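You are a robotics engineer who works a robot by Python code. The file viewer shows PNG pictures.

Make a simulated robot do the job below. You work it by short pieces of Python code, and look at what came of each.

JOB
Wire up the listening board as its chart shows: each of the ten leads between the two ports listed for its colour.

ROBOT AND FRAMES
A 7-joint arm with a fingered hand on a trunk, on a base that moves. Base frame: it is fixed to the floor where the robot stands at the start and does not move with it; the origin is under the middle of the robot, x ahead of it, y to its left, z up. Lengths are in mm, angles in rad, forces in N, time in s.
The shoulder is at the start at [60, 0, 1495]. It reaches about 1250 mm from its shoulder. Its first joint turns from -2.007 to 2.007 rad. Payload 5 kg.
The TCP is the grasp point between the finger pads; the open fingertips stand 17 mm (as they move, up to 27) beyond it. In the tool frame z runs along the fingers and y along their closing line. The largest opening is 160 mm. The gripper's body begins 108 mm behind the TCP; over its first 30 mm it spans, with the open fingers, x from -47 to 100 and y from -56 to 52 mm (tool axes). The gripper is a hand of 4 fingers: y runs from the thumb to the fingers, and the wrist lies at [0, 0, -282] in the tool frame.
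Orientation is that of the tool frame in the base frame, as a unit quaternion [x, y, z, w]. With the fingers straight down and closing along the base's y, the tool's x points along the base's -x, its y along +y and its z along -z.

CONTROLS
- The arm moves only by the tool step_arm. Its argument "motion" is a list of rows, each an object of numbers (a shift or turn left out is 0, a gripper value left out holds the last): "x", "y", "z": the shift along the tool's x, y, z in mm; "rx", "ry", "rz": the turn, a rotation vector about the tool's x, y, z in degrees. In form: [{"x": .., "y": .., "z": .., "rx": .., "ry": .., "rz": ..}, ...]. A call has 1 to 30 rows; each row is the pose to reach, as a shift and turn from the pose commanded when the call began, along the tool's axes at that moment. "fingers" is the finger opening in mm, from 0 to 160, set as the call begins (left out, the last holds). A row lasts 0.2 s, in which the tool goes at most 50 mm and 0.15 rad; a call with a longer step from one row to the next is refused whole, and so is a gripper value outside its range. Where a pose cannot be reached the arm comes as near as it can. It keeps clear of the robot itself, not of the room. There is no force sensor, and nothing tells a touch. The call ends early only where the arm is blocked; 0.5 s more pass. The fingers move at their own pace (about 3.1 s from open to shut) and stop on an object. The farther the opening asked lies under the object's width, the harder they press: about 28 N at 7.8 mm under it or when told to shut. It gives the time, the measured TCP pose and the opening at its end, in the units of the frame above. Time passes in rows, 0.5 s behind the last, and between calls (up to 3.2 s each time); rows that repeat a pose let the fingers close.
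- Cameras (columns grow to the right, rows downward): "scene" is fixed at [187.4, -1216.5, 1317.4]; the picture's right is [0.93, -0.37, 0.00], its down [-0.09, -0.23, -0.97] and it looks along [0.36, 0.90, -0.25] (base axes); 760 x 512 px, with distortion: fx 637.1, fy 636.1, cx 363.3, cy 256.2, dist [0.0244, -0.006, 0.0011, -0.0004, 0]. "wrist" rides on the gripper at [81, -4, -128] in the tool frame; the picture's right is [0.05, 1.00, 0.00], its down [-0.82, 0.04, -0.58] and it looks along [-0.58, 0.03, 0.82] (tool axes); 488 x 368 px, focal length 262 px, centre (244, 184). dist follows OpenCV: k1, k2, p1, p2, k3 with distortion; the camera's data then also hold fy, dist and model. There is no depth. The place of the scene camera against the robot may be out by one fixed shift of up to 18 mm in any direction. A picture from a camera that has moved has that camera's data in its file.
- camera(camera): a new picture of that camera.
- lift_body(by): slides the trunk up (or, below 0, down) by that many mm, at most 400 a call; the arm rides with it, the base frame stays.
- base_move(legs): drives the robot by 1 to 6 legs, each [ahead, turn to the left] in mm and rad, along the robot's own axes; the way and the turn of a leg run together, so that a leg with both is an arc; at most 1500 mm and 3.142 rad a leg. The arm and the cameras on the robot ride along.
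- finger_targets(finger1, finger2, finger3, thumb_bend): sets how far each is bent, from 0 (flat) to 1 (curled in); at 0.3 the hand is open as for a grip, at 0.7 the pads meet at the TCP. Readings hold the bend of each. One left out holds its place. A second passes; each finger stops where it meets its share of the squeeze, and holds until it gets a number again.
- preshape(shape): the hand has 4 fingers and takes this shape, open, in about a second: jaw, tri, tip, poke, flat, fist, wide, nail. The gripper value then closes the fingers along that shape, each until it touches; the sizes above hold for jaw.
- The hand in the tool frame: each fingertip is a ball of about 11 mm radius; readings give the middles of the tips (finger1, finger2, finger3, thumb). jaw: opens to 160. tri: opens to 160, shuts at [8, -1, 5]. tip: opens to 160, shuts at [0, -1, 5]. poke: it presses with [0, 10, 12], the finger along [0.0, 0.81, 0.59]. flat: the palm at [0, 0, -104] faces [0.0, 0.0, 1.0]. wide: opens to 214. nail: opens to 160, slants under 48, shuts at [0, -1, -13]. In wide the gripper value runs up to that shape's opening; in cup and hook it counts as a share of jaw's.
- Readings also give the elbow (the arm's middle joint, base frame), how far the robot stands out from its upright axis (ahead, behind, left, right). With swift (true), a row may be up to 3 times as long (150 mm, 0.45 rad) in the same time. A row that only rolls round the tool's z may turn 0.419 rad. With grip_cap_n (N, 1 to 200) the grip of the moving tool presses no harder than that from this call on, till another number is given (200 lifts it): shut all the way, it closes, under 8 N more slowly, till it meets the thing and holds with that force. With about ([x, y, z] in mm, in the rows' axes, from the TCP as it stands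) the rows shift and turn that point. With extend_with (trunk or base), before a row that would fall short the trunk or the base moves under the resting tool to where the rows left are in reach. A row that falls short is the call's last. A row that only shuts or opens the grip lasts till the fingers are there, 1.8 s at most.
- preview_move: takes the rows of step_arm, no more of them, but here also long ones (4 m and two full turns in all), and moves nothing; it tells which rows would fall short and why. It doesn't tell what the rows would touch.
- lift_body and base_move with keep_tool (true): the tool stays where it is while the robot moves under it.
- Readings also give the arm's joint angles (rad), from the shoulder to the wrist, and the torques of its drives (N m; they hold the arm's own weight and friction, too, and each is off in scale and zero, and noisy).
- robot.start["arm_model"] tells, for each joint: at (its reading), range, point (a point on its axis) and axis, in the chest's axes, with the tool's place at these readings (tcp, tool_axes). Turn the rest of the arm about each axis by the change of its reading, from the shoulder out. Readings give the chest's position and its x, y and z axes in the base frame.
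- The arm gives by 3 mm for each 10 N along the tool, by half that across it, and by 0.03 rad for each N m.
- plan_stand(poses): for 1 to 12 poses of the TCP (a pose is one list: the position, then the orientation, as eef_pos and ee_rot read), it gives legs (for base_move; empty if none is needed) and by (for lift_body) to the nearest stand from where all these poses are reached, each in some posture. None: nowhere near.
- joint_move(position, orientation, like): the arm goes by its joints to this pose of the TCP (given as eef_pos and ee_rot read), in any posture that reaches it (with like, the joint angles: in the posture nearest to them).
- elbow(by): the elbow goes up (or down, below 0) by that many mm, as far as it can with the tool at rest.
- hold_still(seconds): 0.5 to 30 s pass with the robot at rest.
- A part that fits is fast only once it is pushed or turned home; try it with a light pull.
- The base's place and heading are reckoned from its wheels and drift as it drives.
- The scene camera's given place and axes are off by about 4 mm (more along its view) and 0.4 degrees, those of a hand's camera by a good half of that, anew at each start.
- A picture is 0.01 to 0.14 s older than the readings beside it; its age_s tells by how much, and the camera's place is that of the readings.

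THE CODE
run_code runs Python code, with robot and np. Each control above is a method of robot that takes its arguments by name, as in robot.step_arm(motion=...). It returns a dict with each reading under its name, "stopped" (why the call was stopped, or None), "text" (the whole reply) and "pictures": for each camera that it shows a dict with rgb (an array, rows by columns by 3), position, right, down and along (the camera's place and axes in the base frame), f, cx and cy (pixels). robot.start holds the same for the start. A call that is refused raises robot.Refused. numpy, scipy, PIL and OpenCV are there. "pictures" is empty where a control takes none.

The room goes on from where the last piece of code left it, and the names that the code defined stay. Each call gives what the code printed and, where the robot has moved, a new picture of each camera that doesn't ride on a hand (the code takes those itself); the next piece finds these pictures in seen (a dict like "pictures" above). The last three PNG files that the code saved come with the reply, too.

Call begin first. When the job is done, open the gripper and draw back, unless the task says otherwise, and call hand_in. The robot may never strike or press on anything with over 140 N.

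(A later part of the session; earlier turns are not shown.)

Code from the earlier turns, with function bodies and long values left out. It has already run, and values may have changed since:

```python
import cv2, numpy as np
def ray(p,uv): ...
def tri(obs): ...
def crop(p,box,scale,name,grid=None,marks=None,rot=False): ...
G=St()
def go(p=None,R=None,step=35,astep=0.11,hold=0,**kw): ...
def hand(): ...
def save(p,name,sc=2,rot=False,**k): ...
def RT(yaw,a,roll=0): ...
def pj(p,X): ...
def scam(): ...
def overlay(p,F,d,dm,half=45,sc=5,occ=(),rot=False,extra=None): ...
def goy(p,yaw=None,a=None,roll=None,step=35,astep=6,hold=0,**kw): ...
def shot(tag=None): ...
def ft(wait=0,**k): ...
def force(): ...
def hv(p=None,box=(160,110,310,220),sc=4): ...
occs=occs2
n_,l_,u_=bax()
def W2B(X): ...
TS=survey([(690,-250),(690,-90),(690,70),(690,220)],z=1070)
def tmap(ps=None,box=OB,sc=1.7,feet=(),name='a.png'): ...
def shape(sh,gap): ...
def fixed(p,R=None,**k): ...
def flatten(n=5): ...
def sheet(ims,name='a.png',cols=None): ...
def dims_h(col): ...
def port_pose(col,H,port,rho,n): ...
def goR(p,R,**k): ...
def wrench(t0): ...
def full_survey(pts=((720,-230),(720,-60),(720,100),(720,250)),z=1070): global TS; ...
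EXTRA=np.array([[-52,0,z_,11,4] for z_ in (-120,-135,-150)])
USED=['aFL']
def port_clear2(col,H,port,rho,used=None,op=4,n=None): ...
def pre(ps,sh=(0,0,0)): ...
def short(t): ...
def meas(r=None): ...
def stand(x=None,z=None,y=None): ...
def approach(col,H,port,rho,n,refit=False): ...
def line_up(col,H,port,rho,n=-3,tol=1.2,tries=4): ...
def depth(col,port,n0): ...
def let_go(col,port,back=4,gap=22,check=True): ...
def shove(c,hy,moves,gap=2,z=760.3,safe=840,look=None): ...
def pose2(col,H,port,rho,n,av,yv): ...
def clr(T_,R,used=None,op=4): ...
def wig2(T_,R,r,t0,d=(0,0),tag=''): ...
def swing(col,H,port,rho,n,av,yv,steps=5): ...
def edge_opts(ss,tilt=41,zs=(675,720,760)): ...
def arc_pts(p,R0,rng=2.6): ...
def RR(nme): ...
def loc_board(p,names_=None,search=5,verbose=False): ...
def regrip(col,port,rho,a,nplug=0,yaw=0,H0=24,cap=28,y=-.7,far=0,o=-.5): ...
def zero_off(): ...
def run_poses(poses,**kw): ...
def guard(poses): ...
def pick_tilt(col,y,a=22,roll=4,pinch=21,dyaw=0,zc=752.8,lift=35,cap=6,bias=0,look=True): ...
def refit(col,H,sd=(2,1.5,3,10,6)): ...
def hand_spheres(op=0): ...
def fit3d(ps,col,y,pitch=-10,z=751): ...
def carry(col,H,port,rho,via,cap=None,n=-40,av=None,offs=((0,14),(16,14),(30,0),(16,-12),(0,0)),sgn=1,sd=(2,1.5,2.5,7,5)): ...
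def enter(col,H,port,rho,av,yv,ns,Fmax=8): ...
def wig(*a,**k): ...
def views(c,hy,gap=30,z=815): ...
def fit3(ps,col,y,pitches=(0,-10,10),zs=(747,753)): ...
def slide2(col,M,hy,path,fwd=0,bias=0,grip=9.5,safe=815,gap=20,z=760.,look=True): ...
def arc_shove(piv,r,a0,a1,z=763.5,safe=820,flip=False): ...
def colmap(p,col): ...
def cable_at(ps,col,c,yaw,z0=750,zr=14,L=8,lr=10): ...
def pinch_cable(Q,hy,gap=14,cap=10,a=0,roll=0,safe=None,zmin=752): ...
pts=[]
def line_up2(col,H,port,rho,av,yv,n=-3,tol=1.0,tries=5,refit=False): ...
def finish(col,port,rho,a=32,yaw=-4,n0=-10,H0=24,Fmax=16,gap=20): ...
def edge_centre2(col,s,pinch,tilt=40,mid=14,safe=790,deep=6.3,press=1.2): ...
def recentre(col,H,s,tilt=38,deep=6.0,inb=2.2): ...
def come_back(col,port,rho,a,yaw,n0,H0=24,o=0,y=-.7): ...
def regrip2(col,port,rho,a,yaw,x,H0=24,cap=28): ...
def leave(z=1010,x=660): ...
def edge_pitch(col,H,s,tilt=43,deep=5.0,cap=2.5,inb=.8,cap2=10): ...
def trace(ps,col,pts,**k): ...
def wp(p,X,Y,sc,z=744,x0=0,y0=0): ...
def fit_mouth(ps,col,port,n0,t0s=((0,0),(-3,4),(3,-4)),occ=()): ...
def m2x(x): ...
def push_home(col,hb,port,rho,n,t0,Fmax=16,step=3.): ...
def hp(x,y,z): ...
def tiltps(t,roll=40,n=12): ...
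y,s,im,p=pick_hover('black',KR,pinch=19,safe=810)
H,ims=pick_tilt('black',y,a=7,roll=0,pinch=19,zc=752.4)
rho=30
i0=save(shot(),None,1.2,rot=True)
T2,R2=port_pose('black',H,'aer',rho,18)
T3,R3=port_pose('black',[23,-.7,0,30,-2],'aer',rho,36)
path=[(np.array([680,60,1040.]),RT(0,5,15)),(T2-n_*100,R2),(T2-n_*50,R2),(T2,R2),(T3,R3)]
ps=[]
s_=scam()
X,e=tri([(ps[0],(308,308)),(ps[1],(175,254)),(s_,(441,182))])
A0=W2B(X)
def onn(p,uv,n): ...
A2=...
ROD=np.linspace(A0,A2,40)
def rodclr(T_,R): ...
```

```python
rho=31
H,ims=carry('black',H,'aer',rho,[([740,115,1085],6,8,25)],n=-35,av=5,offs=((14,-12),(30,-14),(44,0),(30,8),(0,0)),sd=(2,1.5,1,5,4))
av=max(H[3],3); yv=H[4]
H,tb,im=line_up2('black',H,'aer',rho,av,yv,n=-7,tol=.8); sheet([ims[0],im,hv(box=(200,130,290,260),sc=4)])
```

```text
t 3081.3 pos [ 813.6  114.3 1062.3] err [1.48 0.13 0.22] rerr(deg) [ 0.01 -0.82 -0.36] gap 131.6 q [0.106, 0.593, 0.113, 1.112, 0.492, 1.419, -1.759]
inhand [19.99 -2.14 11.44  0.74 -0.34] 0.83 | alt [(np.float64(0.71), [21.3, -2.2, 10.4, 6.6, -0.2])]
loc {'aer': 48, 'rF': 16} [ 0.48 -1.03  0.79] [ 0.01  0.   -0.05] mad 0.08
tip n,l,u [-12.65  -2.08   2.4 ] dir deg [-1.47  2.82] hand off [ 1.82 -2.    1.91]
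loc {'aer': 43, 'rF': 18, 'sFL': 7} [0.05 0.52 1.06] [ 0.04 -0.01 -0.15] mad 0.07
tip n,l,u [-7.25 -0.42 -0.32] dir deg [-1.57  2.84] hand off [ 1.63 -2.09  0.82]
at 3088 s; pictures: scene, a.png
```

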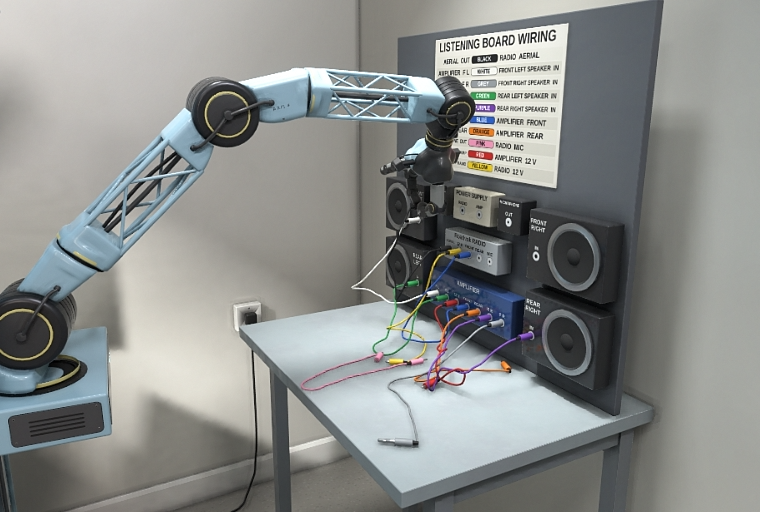

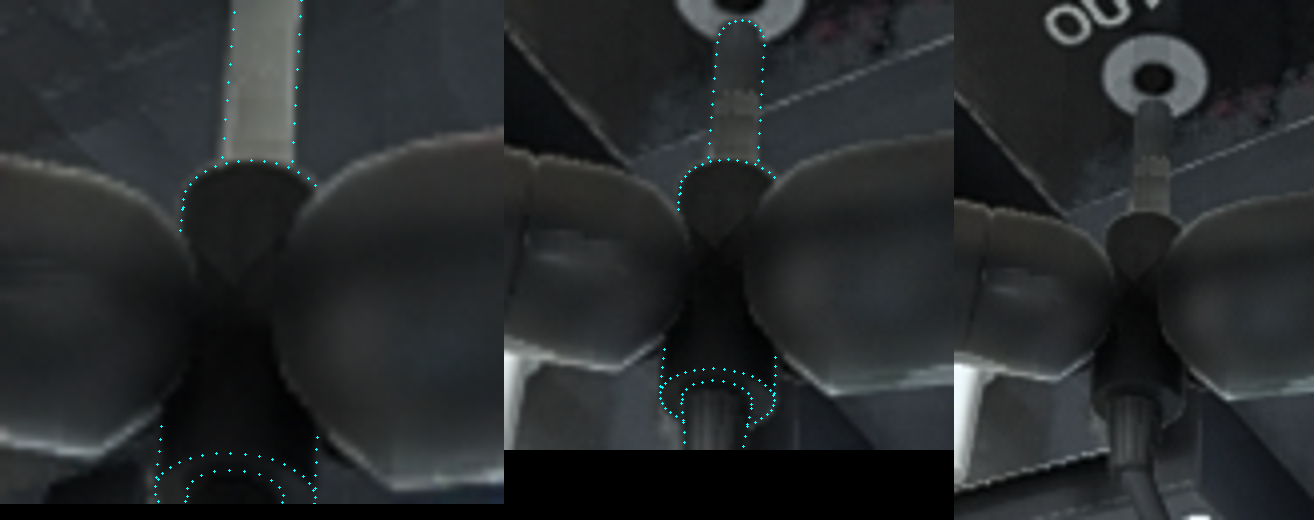

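```python
av=1.0; print(clr(*pose2('black',H,'aer',rho,16,av,yv))); bx=(205,140,285,265); t0=force(); ims=[]
for n in (-4,-1,2,5):
    e,F=wig2(*pose2('black',H,'aer',rho,n,av,yv),0 if n<0 else .6,t0,tag=n); ims.append(hv(box=bx,sc=4.4))
sheet(ims)
```

```text
(15.7, 0, 68.6)
-4 lag [-0.5  0.4 -1.1] F [-1. -0.  2.]
-1 lag [ 0.4  0.8 -0.9] F [-1. -0.  1.]
2 lag [ 0.2  0.7 -1. ] F [-0. -1.  2.]
5 lag [0.8 0.4 0.8] F [ 0. -1.  2.]
at 3094 s; pictures: scene, a.png
```

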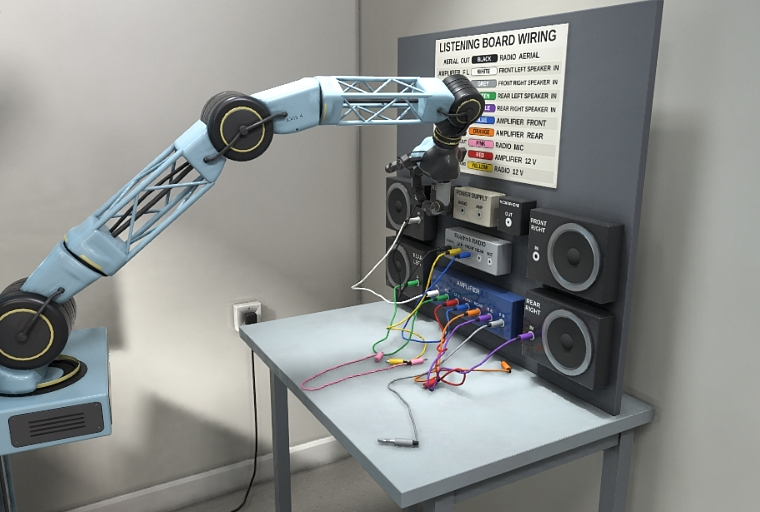

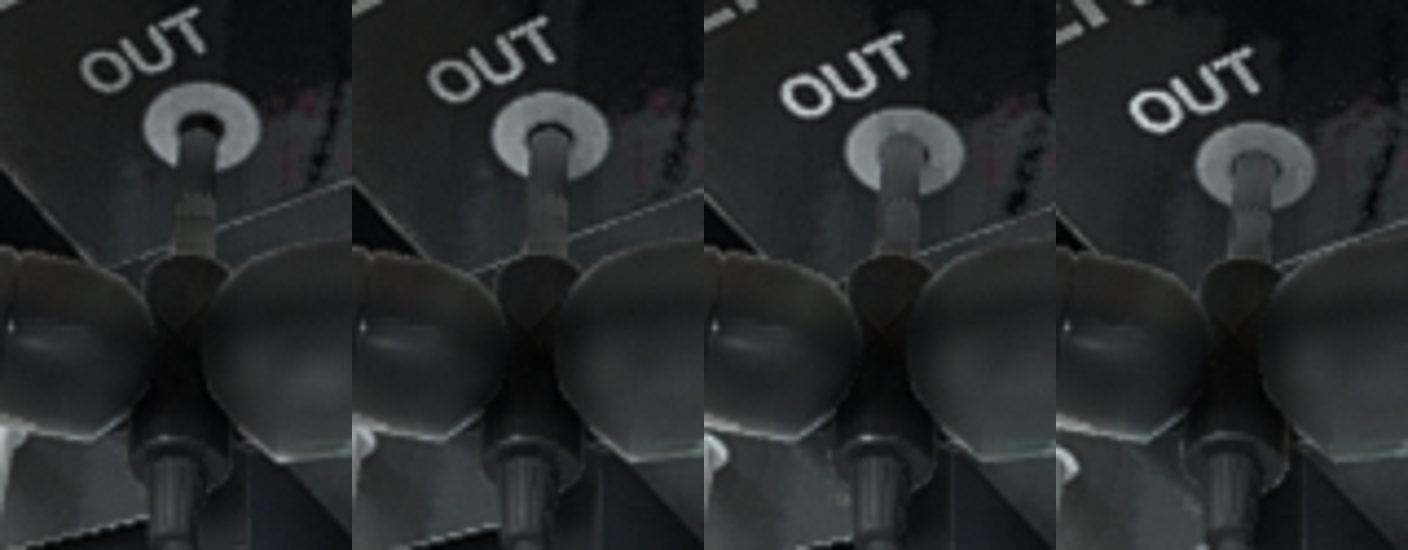

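```python
Hs=H.copy(); Hs[2]-=1; ims=[]
for n in (8,11,14,17):
    e,F=wig2(*pose2('black',Hs,'aer',rho,n,av,yv),.7,t0,tag=n); ims.append(hv(box=bx,sc=4.4))
sheet(ims)
```

```text
8 lag [ 1.3  0.  -0.5] F [-1. -1.  3.]
11 lag [-0.   0.7 -0.8] F [0. 0. 2.]
14 lag [0.3 0.8 0.2] F [-0. -0.  2.]
17 lag [0.  0.7 0.3] F [-2. -0.  2.]
at 3101 s; pictures: scene, a.png
```

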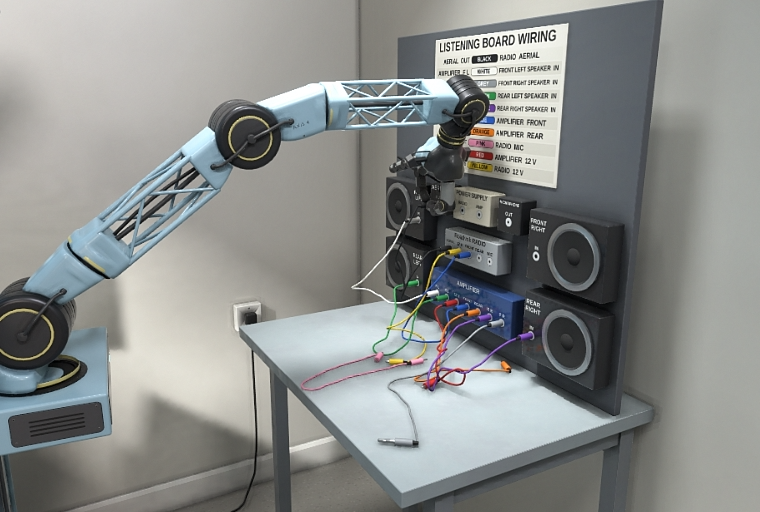

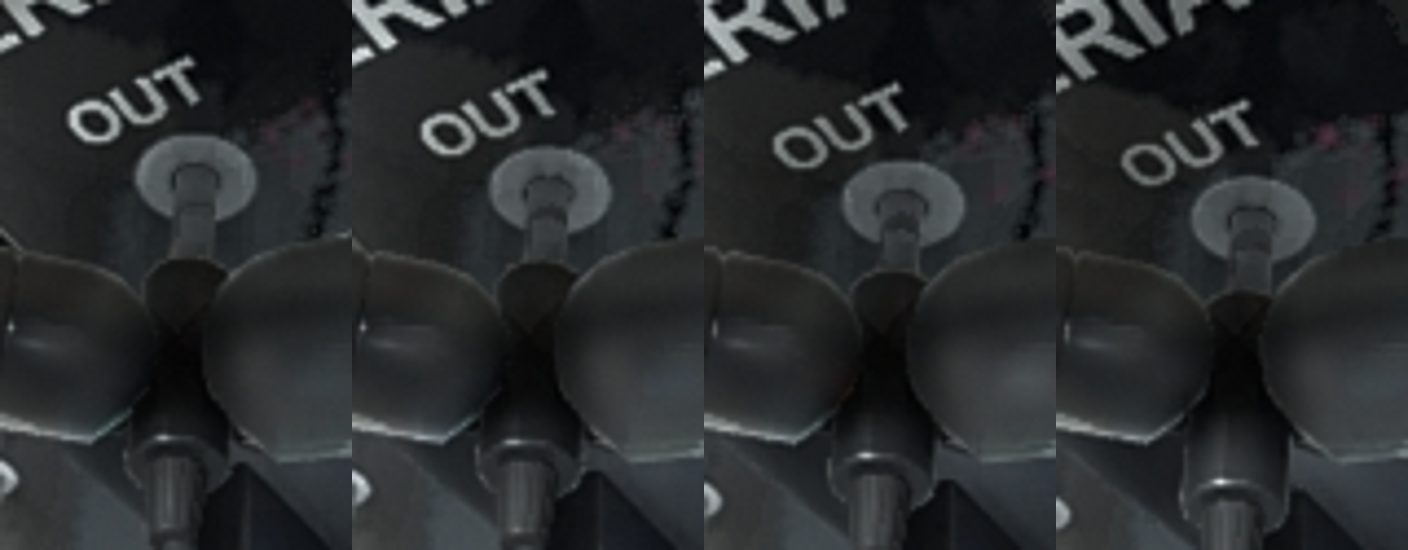

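```python
def hang_regrip(col,port,rho,n0,a=30,yaw=-3,H0=23,gap=20):
    go(fingers=9,grip_cap_n=200,hold=3); go(fingers=gap,hold=4); p=shot(); loc_board(p,verbose=True)
    x,s,m=fit_mouth([p],col,port,n0,occ=occs(p),t0s=((0,2),(-2,4))); i0=overlay(p,*m,half=42,sc=4.5,occ=occs(p),rot=True); assert s>.6
    Lp=dims_h(col)['Lp']; xx=m2x(x); T_,R=port_pose(col,[H0,-.7,7,a,yaw],port,rho,Lp+xx[0]); goR(T_-u_*np.radians(x[4])*(H0-x[0])*.4,R,step=4,astep=.05,hold=2)
    p=shot(); loc_board(p); x,s,m=fit_mouth([p],col,port,x[0],occ=occs(p),t0s=(tuple(x[3:]),)); i1=overlay(p,*m,half=42,sc=4.5,occ=occs(p),rot=True); assert s>.6
    return x,[i0,i1]
x,ims=hang_regrip('black','aer',rho,-18,a=28); 
hb,n,t0,im2=regrip2('black','aer',rho,28,-3,m2x(x),H0=23); sheet(ims+im2)
```

```text
loc {'aer': 42, 'r12': 25, 'rAer': 30, 'rF': 9, 'sFL': 39} [ 0.33 -0.57  0.44] [ 0.01  0.01 -0.06] mad 0.08
   [-21.    0.1  -0.    0.5  -0.4] 0.85
   [-20.9   0.1  -0.    0.5  -0.3] 0.85
   [-19.6   0.1  -0.   -0.5   1.5] 0.84
clear (8.3, 0, 57.9, 0)
regrip err [0.9 0.4 0.4]
gap 8.5 [-0.1  0.1  1.5]
at 3114 s; pictures: scene, a.png
```

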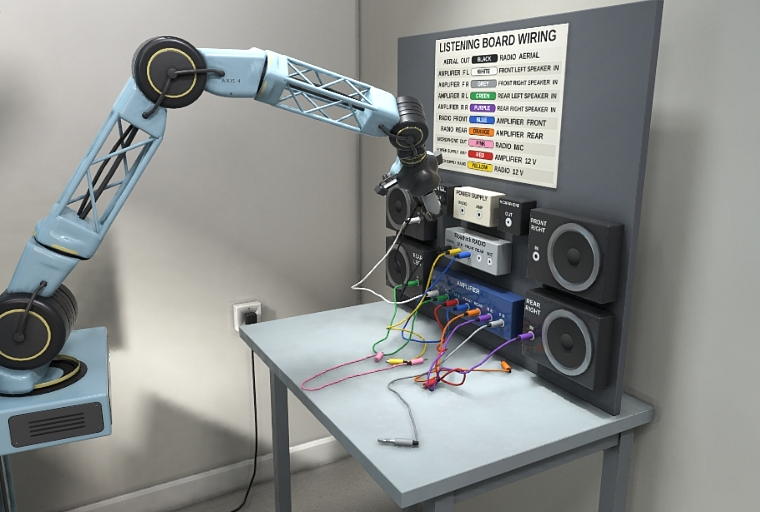

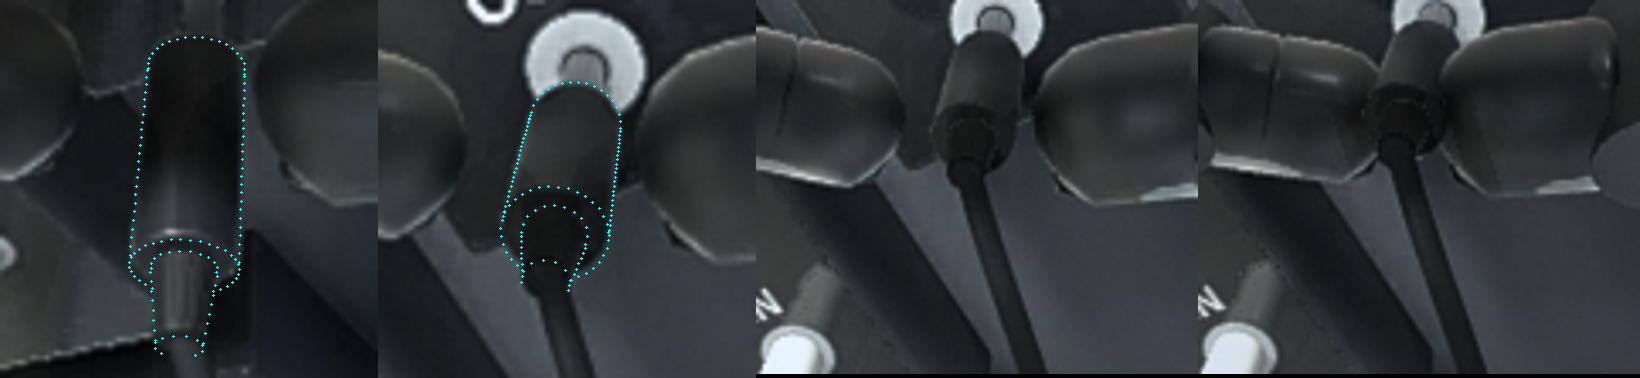

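```python
hb[3]=27; im=push_home('black',hb,'aer',rho,n,t0)
x,ims=let_go('black','aer',back=5); sheet([im]+ims)
```

```text
12.8 lag [-1.5  0.8 -1.2] F [ 1. -1.  3.]
15.8 lag [-0.7  0.9 -1.3] F [ 0. -2.  3.]
18.8 lag [-0.2  0.9 -1.7] F [ 1. -1.  3.]
21.8 lag [-2.1  1.  -1.3] F [ 5. -1.  5.]
24.8 lag [-3.   1.9 -2.4] F [12. -1.  4.]
27.8 lag [-1.7  1.9 -2.1] F [ 8. -1.  4.]
30.8 lag [-1.6  1.9 -1.9] F [ 4. -1.  4.]
32.4 lag [-1.5  0.8 -2.8] F [ 6. -0.  3.]
34.4 lag [-1.9  0.9 -2.1] F [ 9. -1.  3.]
36.4 lag [-3.4  0.9 -2.4] F [14. -2.  4.]
38.4 lag [-5.5  0.7 -1.6] F [20. -0.  4.]
loc {'aer': 36, 'r12': 31, 'rAer': 33, 'rF': 32, 'sFL': 40} [ 0.46 -0.98 -0.14] [0.01 0.06 0.01] mad 0.09
loc {'aer': 37, 'r12': 23, 'rAer': 23, 'rF': 27, 'rR': 31, 'sFL': 39} [ 0.48 -0.19  1.26] [0.02 0.14 0.02] mad 0.08
seat [-0.05  0.14  0.03  0.04 -0.87] 0.93
at 3139 s; pictures: scene, a.png
```

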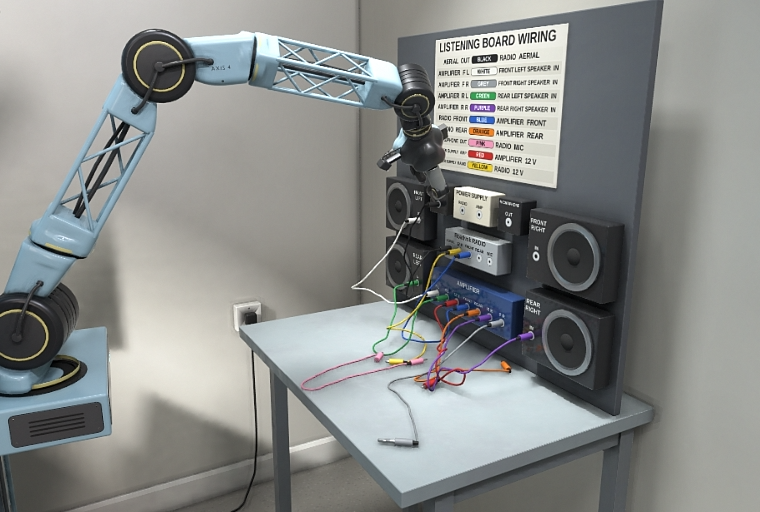

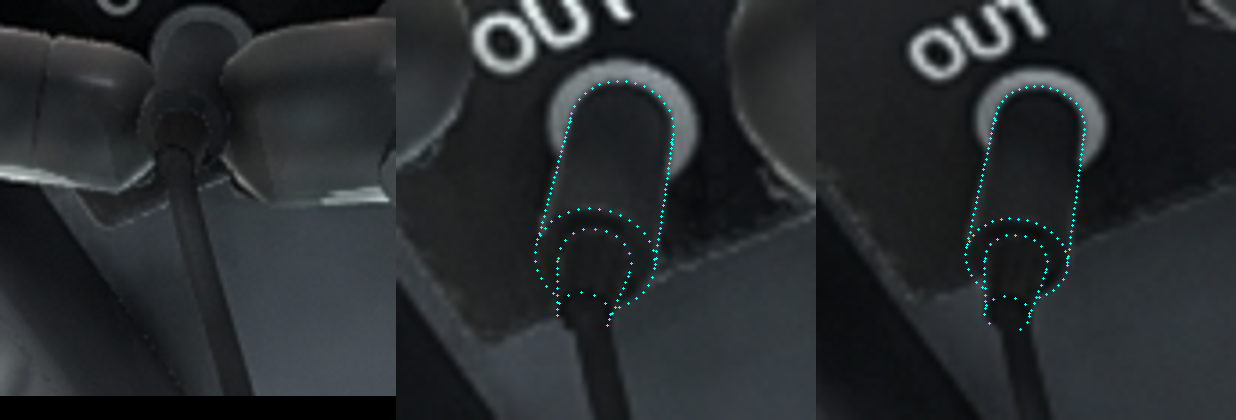

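```python
USED.append('aer'); leave(z=1100,x=620); goy([620,-100,1000],-60,0,0); stand(x=-99,z=780)
for port,us in (('rR',['sFR']),('rMic',['sFR','rR'])):
    print(port,[(r,port_clear2('orange',[24,-.7,-.5,35,-6],port,r,used=USED+us)) for r in (30,40,50)])
print('sFR',[(r,port_clear2('grey',[24,-.7,-.5,35,-6],'sFR',r,used=USED+['rR','rMic'])) for r in (-20,0,20,30,40,50)])
full_survey(pts=((670,-280),(750,-140),(740,-40),(720,60))); tmap(); crop(scam(),(290,270,560,490),3.4,'b.png')
```

```text
base kept to [ 1.8  0.8 -1.4] [-0.15 -0.71 -0.26] [-97.2, -0.3, 0.004] 929.1 None
trunk kept to [ 0.8 -0.2  0.4] [-0.15 -0.71 -0.26] [-97.1, -0.3, 0.004] 784.0 None
rR [(30, (4.9, 3, 2.0, 1)), (40, (4.9, 3, 6.6, 1)), (50, (4.9, 3, 10.5, 1))]
rMic [(30, (4.8, 3, 2.0, 1)), (40, (4.8, 3, 6.6, 1)), (50, (4.8, 3, -6.6, 4))]
sFR [(-20, (3.5, 0, 4.5, 3)), (0, (3.8, 0, 19.2, 2)), (20, (3.3, 0, 60.4, 2)), (30, (4.6, 0, 81.9, 2)), (40, (4.7, 3, 103.0, 2)), (50, (7.3, 0, 116.7, 0))]
at 3163 s; pictures: scene, a.png, b.png
```

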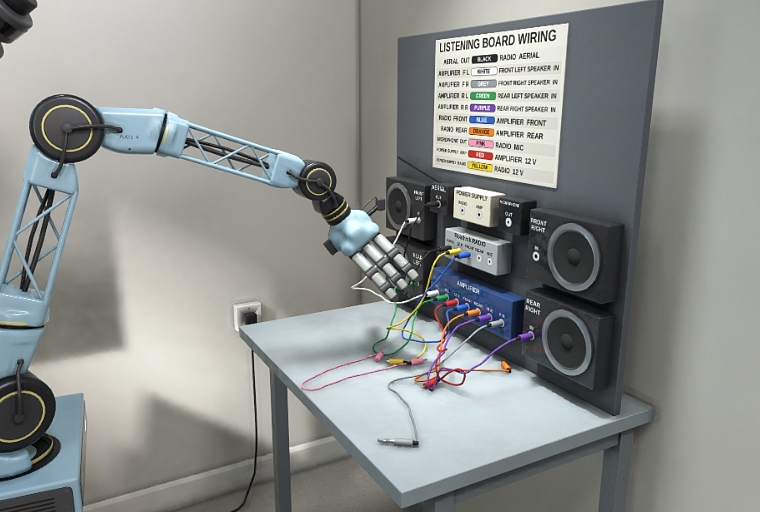

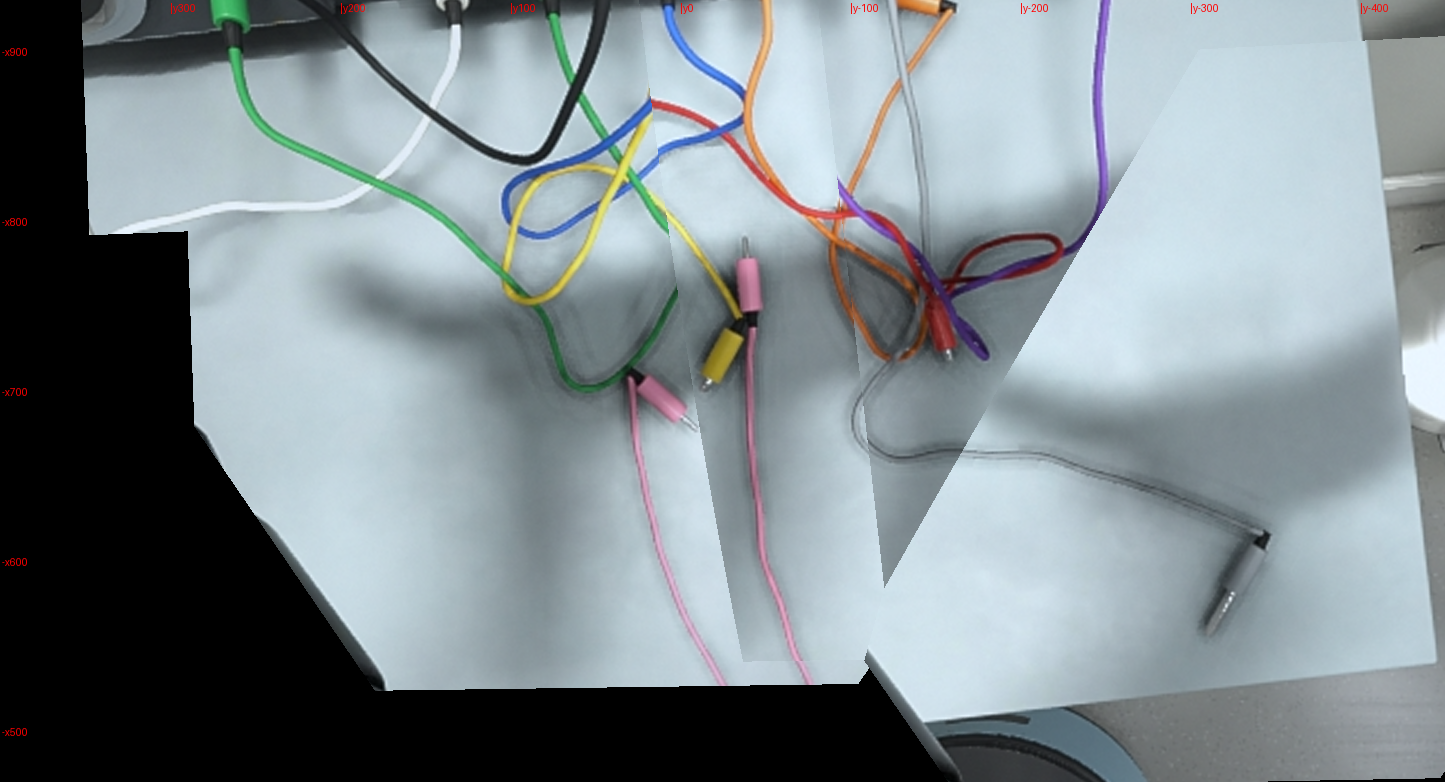

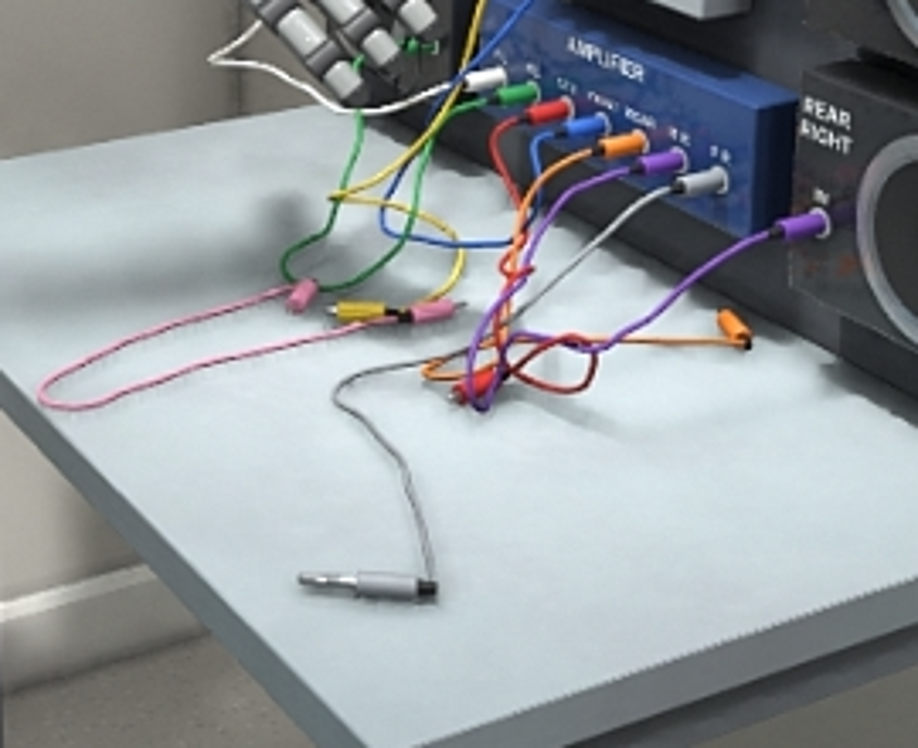

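```python
V=[]; ims=[]
for P,yw,a_ in (([690,-150,880],0,10),([740,-225,880],55,0),([730,-70,890],-75,0)):
    goy(P,yw,a_,0,step=20,hold=2); V.append(shot())
for v in V:
    uv=pj(v,[770,-155,775]).ravel(); ims.append(crop(v,(uv[0]-115,uv[1]-100,uv[0]+115,uv[1]+100),2.75,None,rot=True))
sheet(ims)
```

```text
at 3179 s; pictures: scene, a.png
```

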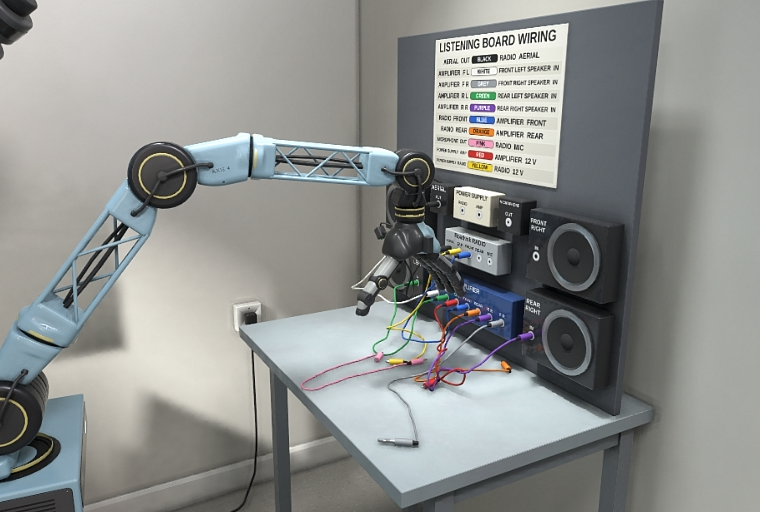

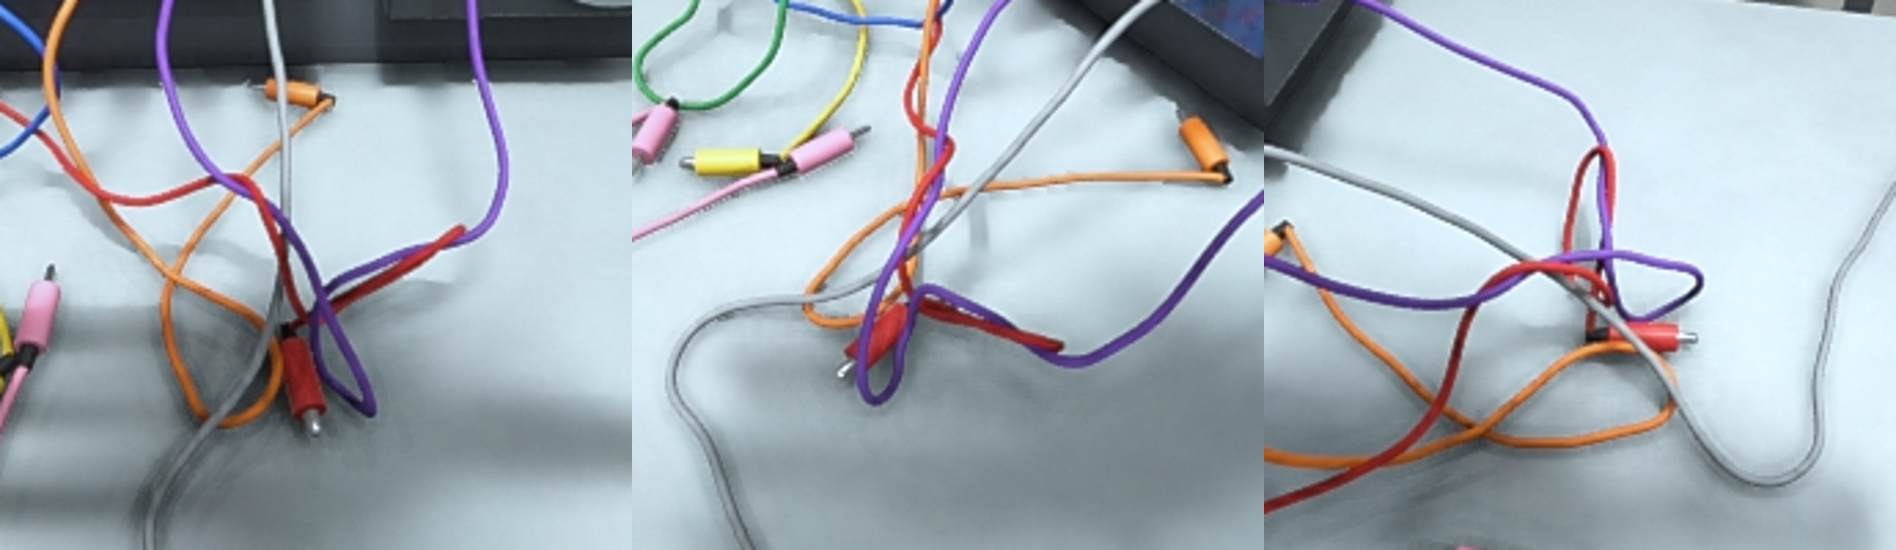

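```python
goy([690,-120,930],-30,0,0,step=20)
allv=V+[TS[1]]
print('orange'); ro=trace(allv,'orange',[((805,-72),225),((785,-97),235),((772,-118),240),((760,-133),215),((745,-138),180),((730,-135),150),((721,-122),100),((727,-108),40),((745,-96),20),((770,-89),0),((810,-95),-20)],z0=756,zr=18,L=4,lr=7)
print('purple'); rp=trace(allv,'purple',[((830,-95),200),((790,-130),225),((750,-160),200),((730,-170),200)],z0=805,zr=40,L=4,lr=14)
print('red'); rr=trace(allv,'red',[((805,-80),270),((800,-110),260),((780,-135),215),((768,-175),290),((785,-190),290)],z0=785,zr=42,L=4,lr=10)
```

```text
orange
cable [804.5 -71.5 757. ] yaw 235.1 pitch -2.8 score 0.75
cable [784.1 -96.4 751. ] yaw 237.2 pitch 2.5 score 0.73
cable [ 773.9 -119.1  747.8] yaw 239.3 pitch -3.3 score 0.7
cable [ 761.  -134.4  753. ] yaw 218.2 pitch -0.2 score 0.77
cable [ 745.  -141.7  750.3] yaw 195.6 pitch -2.2 score 0.75
cable [ 727.6 -139.1  752.6] yaw 143.1 pitch -1.4 score 0.72
cable [ 721.4 -121.9  743.3] yaw 88.9 pitch -6.0 score 0.69
cable [ 730.  -111.6  743.7] yaw 31.3 pitch -3.4 score 0.88
cable [ 747.1 -101.7  742.5] yaw 29.3 pitch -2.1 score 0.86
cable [770.  -93.1 741.5] yaw 12.1 pitch 0.5 score 0.87
cable [809.8 -95.5 740.8] yaw -12.7 pitch -3.3 score 0.63
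purple
cable [828.6 -91.2 829.5] yaw 194.8 pitch -12.7 score 0.89
cable [ 784.2 -124.2  805.6] yaw 231.1 pitch 4.3 score 0.75
cable [ 748.4 -155.5  796.4] yaw 203.6 pitch -8.6 score 0.85
cable [ 729.3 -168.2  780.2] yaw 220.2 pitch -15.0 score 0.85
red
cable [796.9 -80.  783.9] yaw 261.2 pitch 6.4 score 0.83
cable [ 796.2 -109.3  795.4] yaw 278.5 pitch -4.4 score 0.58
cable [ 778.5 -132.9  806.2] yaw 203.6 pitch -3.3 score 0.86
cable [ 779.3 -170.9  751.2] yaw 313.4 pitch -6.4 score 0.82
cable [ 787.6 -189.1  758.8] yaw 292.5 pitch 9.4 score 0.81
at 3181 s; pictures: scene
```

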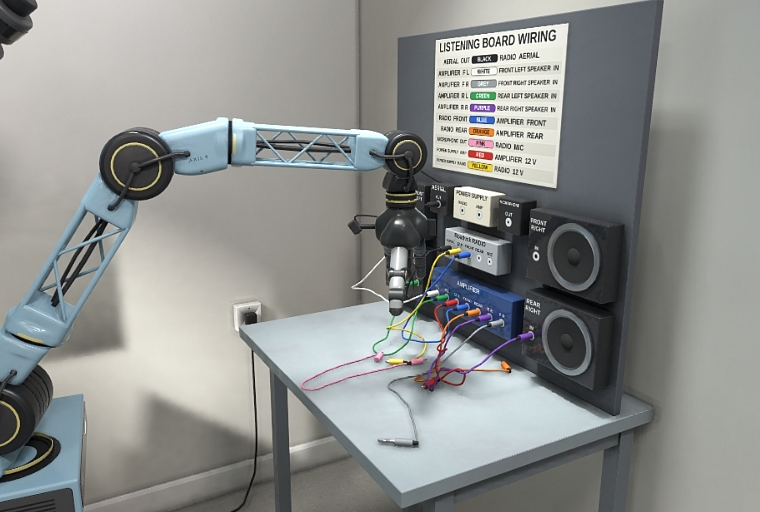

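```python
stand(z=740); goy([700,-117,860],-90,0,20,step=20); shape('tip',0); G.mode='tip'; go(fingers=0,grip_cap_n=8,hold=2); flatten(); hand()
TH=np.array(G.last['fingertips'][3]); Rk=RT(-90,0,20)
def thp(x,y,z,R=None): return np.array([x,y,z])-(R or Rk).apply(TH)
goy(thp(715,-112,800),-90,0,20,step=12,hold=1); goy(thp(735,-114,775),step=8,hold=2); p=shot()
pts=np.array([[745,-117,740.],[721.4,-121.9,743],[747,-101.7,742.5],[745,-141.7,750]])
sheet([save(p,None,1.8,rot=True,marks=pj(p,pts)),crop(scam(),(350,280,520,420),4.5,None)])
```

```text
trunk kept to [ 0.   0.3 -0.1] [ 0.09 -0.97 -0.27] [-97.1, -0.3, 0.004] 741.4 None
fingers gap 126.5 bend [0.01, 0.71, 0.01, 0.7] tips [[30.7, 124.0, -15.1], [-0.4, 5.8, 5.8], [-30.0, 124.8, -14.0], [0.2, -12.0, 3.6]]
Traceback (most recent call last):
  File "code286", line 4, in <module>
    goy(thp(715,-112,800),-90,0,20,step=12,hold=1); goy(thp(735,-114,775),step=8,hold=2); p=shot()
                                                    ~~~^^^^^^^^^^^^^^^^^^^^^^^^^^^^^^^^^
  File "code20", line 11, in goy
    r=run_poses(ps+[ps[-1]]*hold,**kw); G.yaw,G.a,G.roll=yaw,a,roll
  File "code148", line 13, in run_poses
    if w<G.margin and w<guard([(G.p,G.R)])-.3: raise RuntimeError('guard: board clearance %.1f'%w)
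                                               ^^^^^^^^^^^^^^^^^^^^^^^^^^^^^^^^^^^^^^^^^^^^^^^^^^^
RuntimeError: guard: board clearance -4.5
at 3199 s; pictures: scene
```

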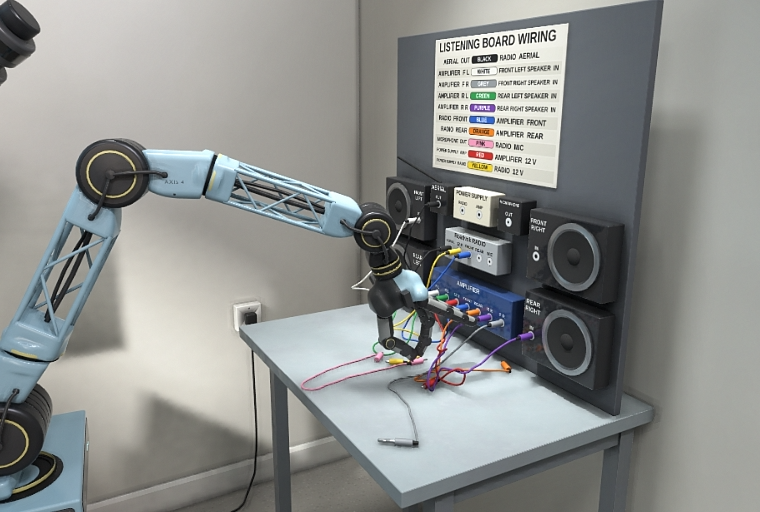

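```python
goy(thp(650,-112,860),step=12)
for k in range(3): ft(0,finger1=1.0,finger3=1.0)
hand(); p=shot(); sheet([save(p,None,1.5,rot=True),crop(scam(),(320,230,470,380),4,None)])
```

```text
fingers gap 66.5 bend [0.4, 0.71, 0.4, 0.7] tips [[28.9, 63.4, 18.2], [-0.4, 5.8, 5.8], [-30.0, 62.8, 18.5], [0.2, -12.0, 3.6]]
at 3205 s; pictures: scene, a.png
```

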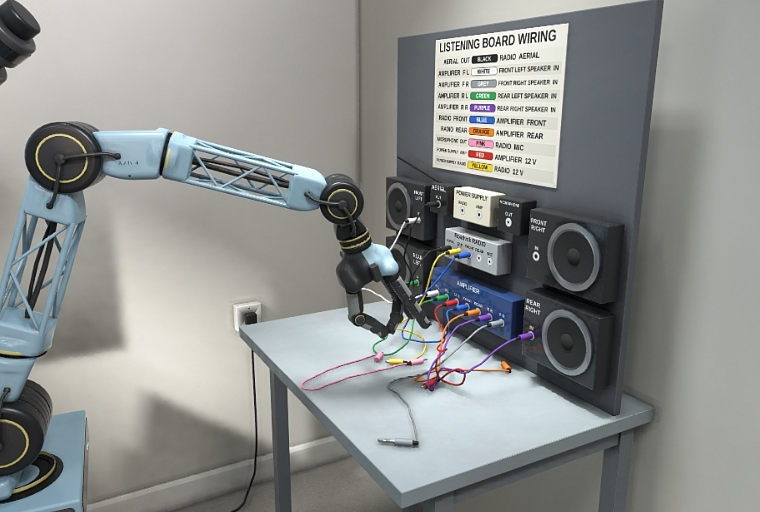

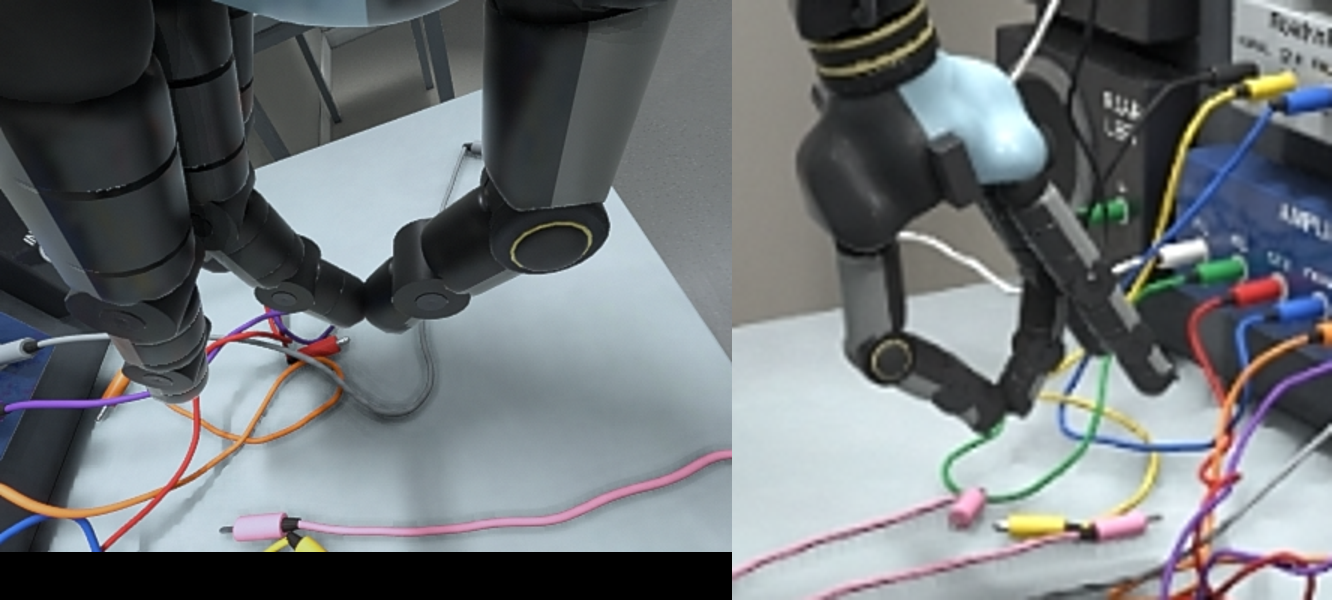

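```python
for k in range(7):
    ft(0,finger1=1.0,finger3=1.0)
    if min(G.last['bend'][0],G.last['bend'][2])>.96: break
hand(); p=shot(); sheet([save(p,None,1.5,rot=True),crop(scam(),(320,230,470,380),4,None)])
```

```text
fingers gap 40.9 bend [0.54, 0.72, 0.54, 0.72] tips [[30.0, 31.1, 19.2], [-0.7, 5.5, 4.8], [-30.0, 31.0, 20.1], [-0.3, -12.2, 5.0]]
at 3211 s; pictures: scene, a.png
```

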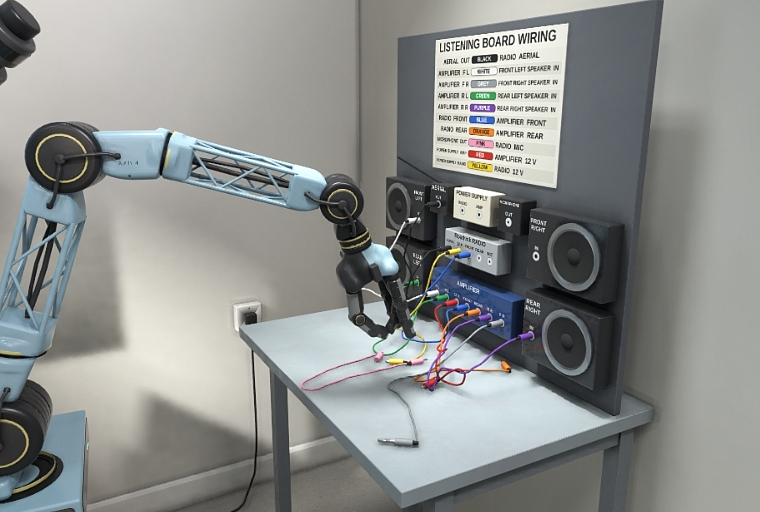

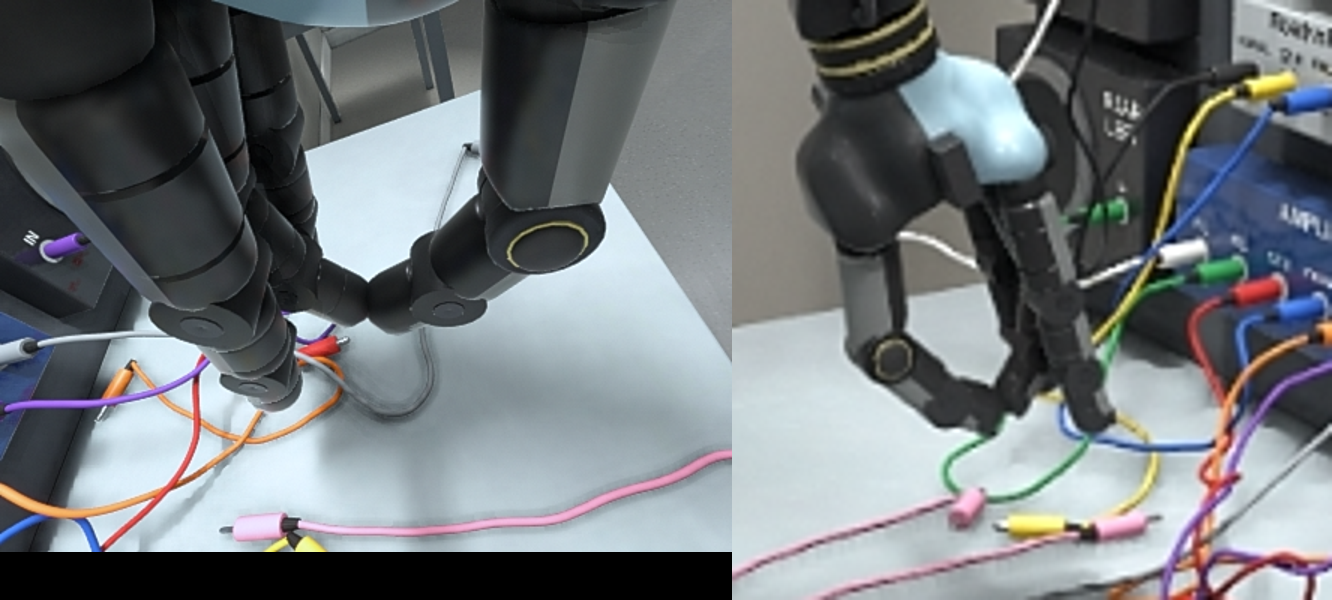

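```python
ft(0,finger1=.5,finger3=.54); hand()
G.margin=-99; TH=np.array(G.last['fingertips'][2]); Rk=RT(-90,-20,0)
print([np.round(Rk.apply(np.array(t)-TH)) for t in G.last['fingertips']])
goy(thp(680,-112,840),-90,-20,0,step=12); goy(thp(720,-112,800),step=10,hold=1); goy(thp(738,-115,772),step=8,hold=2); p=shot()
pts=np.array([[742,-118,740.],[721.4,-121.9,743],[747,-101.7,742.5],[745,-141.7,750]])
sheet([save(p,None,1.8,rot=True,marks=pj(p,pts)),crop(scam(),(350,280,520,420),4.5,None)])
```

```text
fingers gap 40.9 bend [0.54, 0.72, 0.54, 0.72] tips [[30.0, 31.1, 19.2], [-0.7, 5.5, 4.8], [-30.0, 31.0, 20.1], [-0.3, -12.2, 5.0]]
[array([ 0., 56., 21.]), array([-26.,  22.,  24.]), array([0., 0., 0.]), array([-43.,  23.,  24.])]
at 3217 s; pictures: scene, a.png
```

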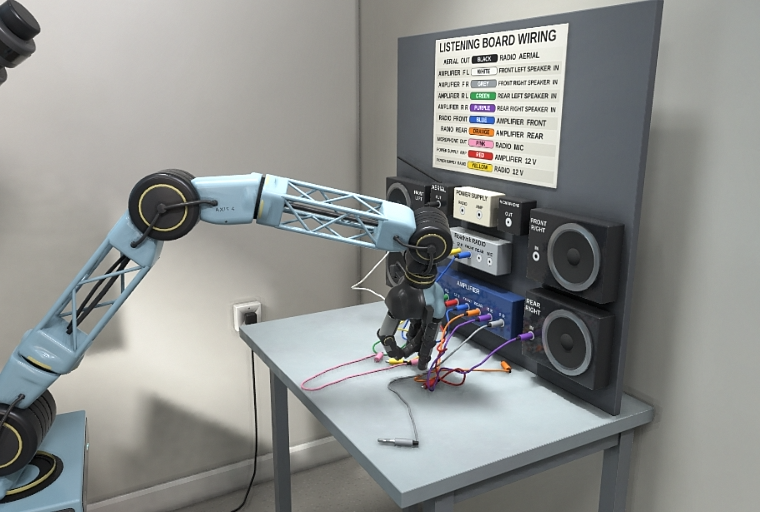

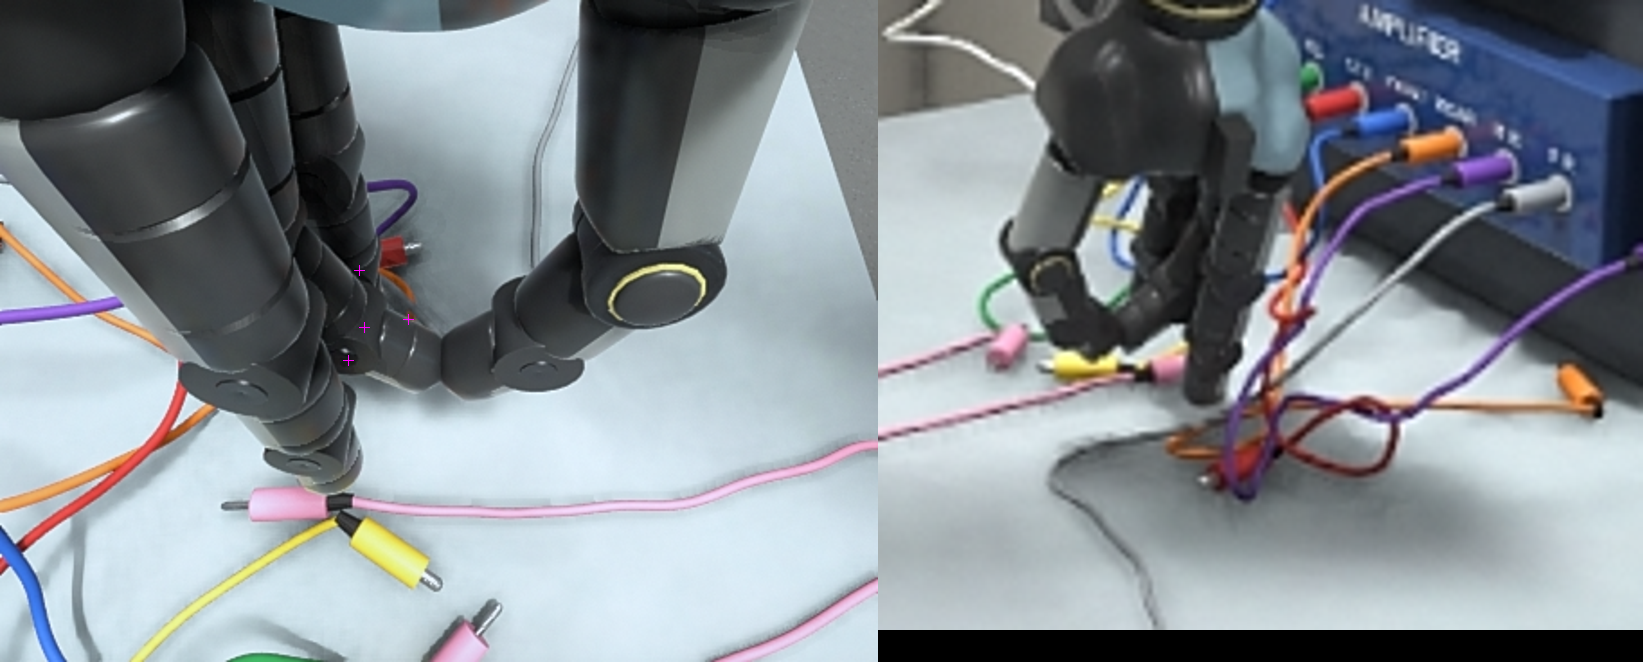

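```python
def tipw():
    pm,Rm=meas(); return pm+Rm.apply(G.last['fingertips'][2])
goy(thp(744,-117,760),step=5,hold=2); c=tipw()-np.array([744,-117,760]); print('tip err',c.round(1)); t0=force()
for z in (755,752.5,751,750):
    fixed(thp(744,-117,z)-c,step=3,hold=2); F=wrench(t0); print(z,tipw().round(1),F.round(0))
    if tipw()[2]-z>.9 and F[2]<-2: break
zk=z; out=[]
for P in ((720,-102),(692,-88),(650,-86)):
    fixed(thp(*P,zk)-c,step=5,hold=1); print(tipw().round(1),wrench(t0).round(0)); out.append(crop(scam(),(340,310,530,420),3.3,None))
sheet(out)
```

```text
tip err [ 0.1 -1.1  0.5]
755 [ 744.  -115.6  754.7] [-0. -0.  1.]
752.5 [ 743.3 -114.7  752.8] [ 0.  1. -1.]
751 [ 743.3 -115.4  751.4] [ 1.  0. -1.]
750 [ 743.5 -115.5  751.4] [-0.  0. -3.]
[ 724.3 -100.7  752. ] [-1.  1. -4.]
[698.3 -87.6 750.4] [-1.  2. -4.]
[661.6 -84.7 750.7] [ 1.  1. -4.]
at 3227 s; pictures: scene, a.png
```

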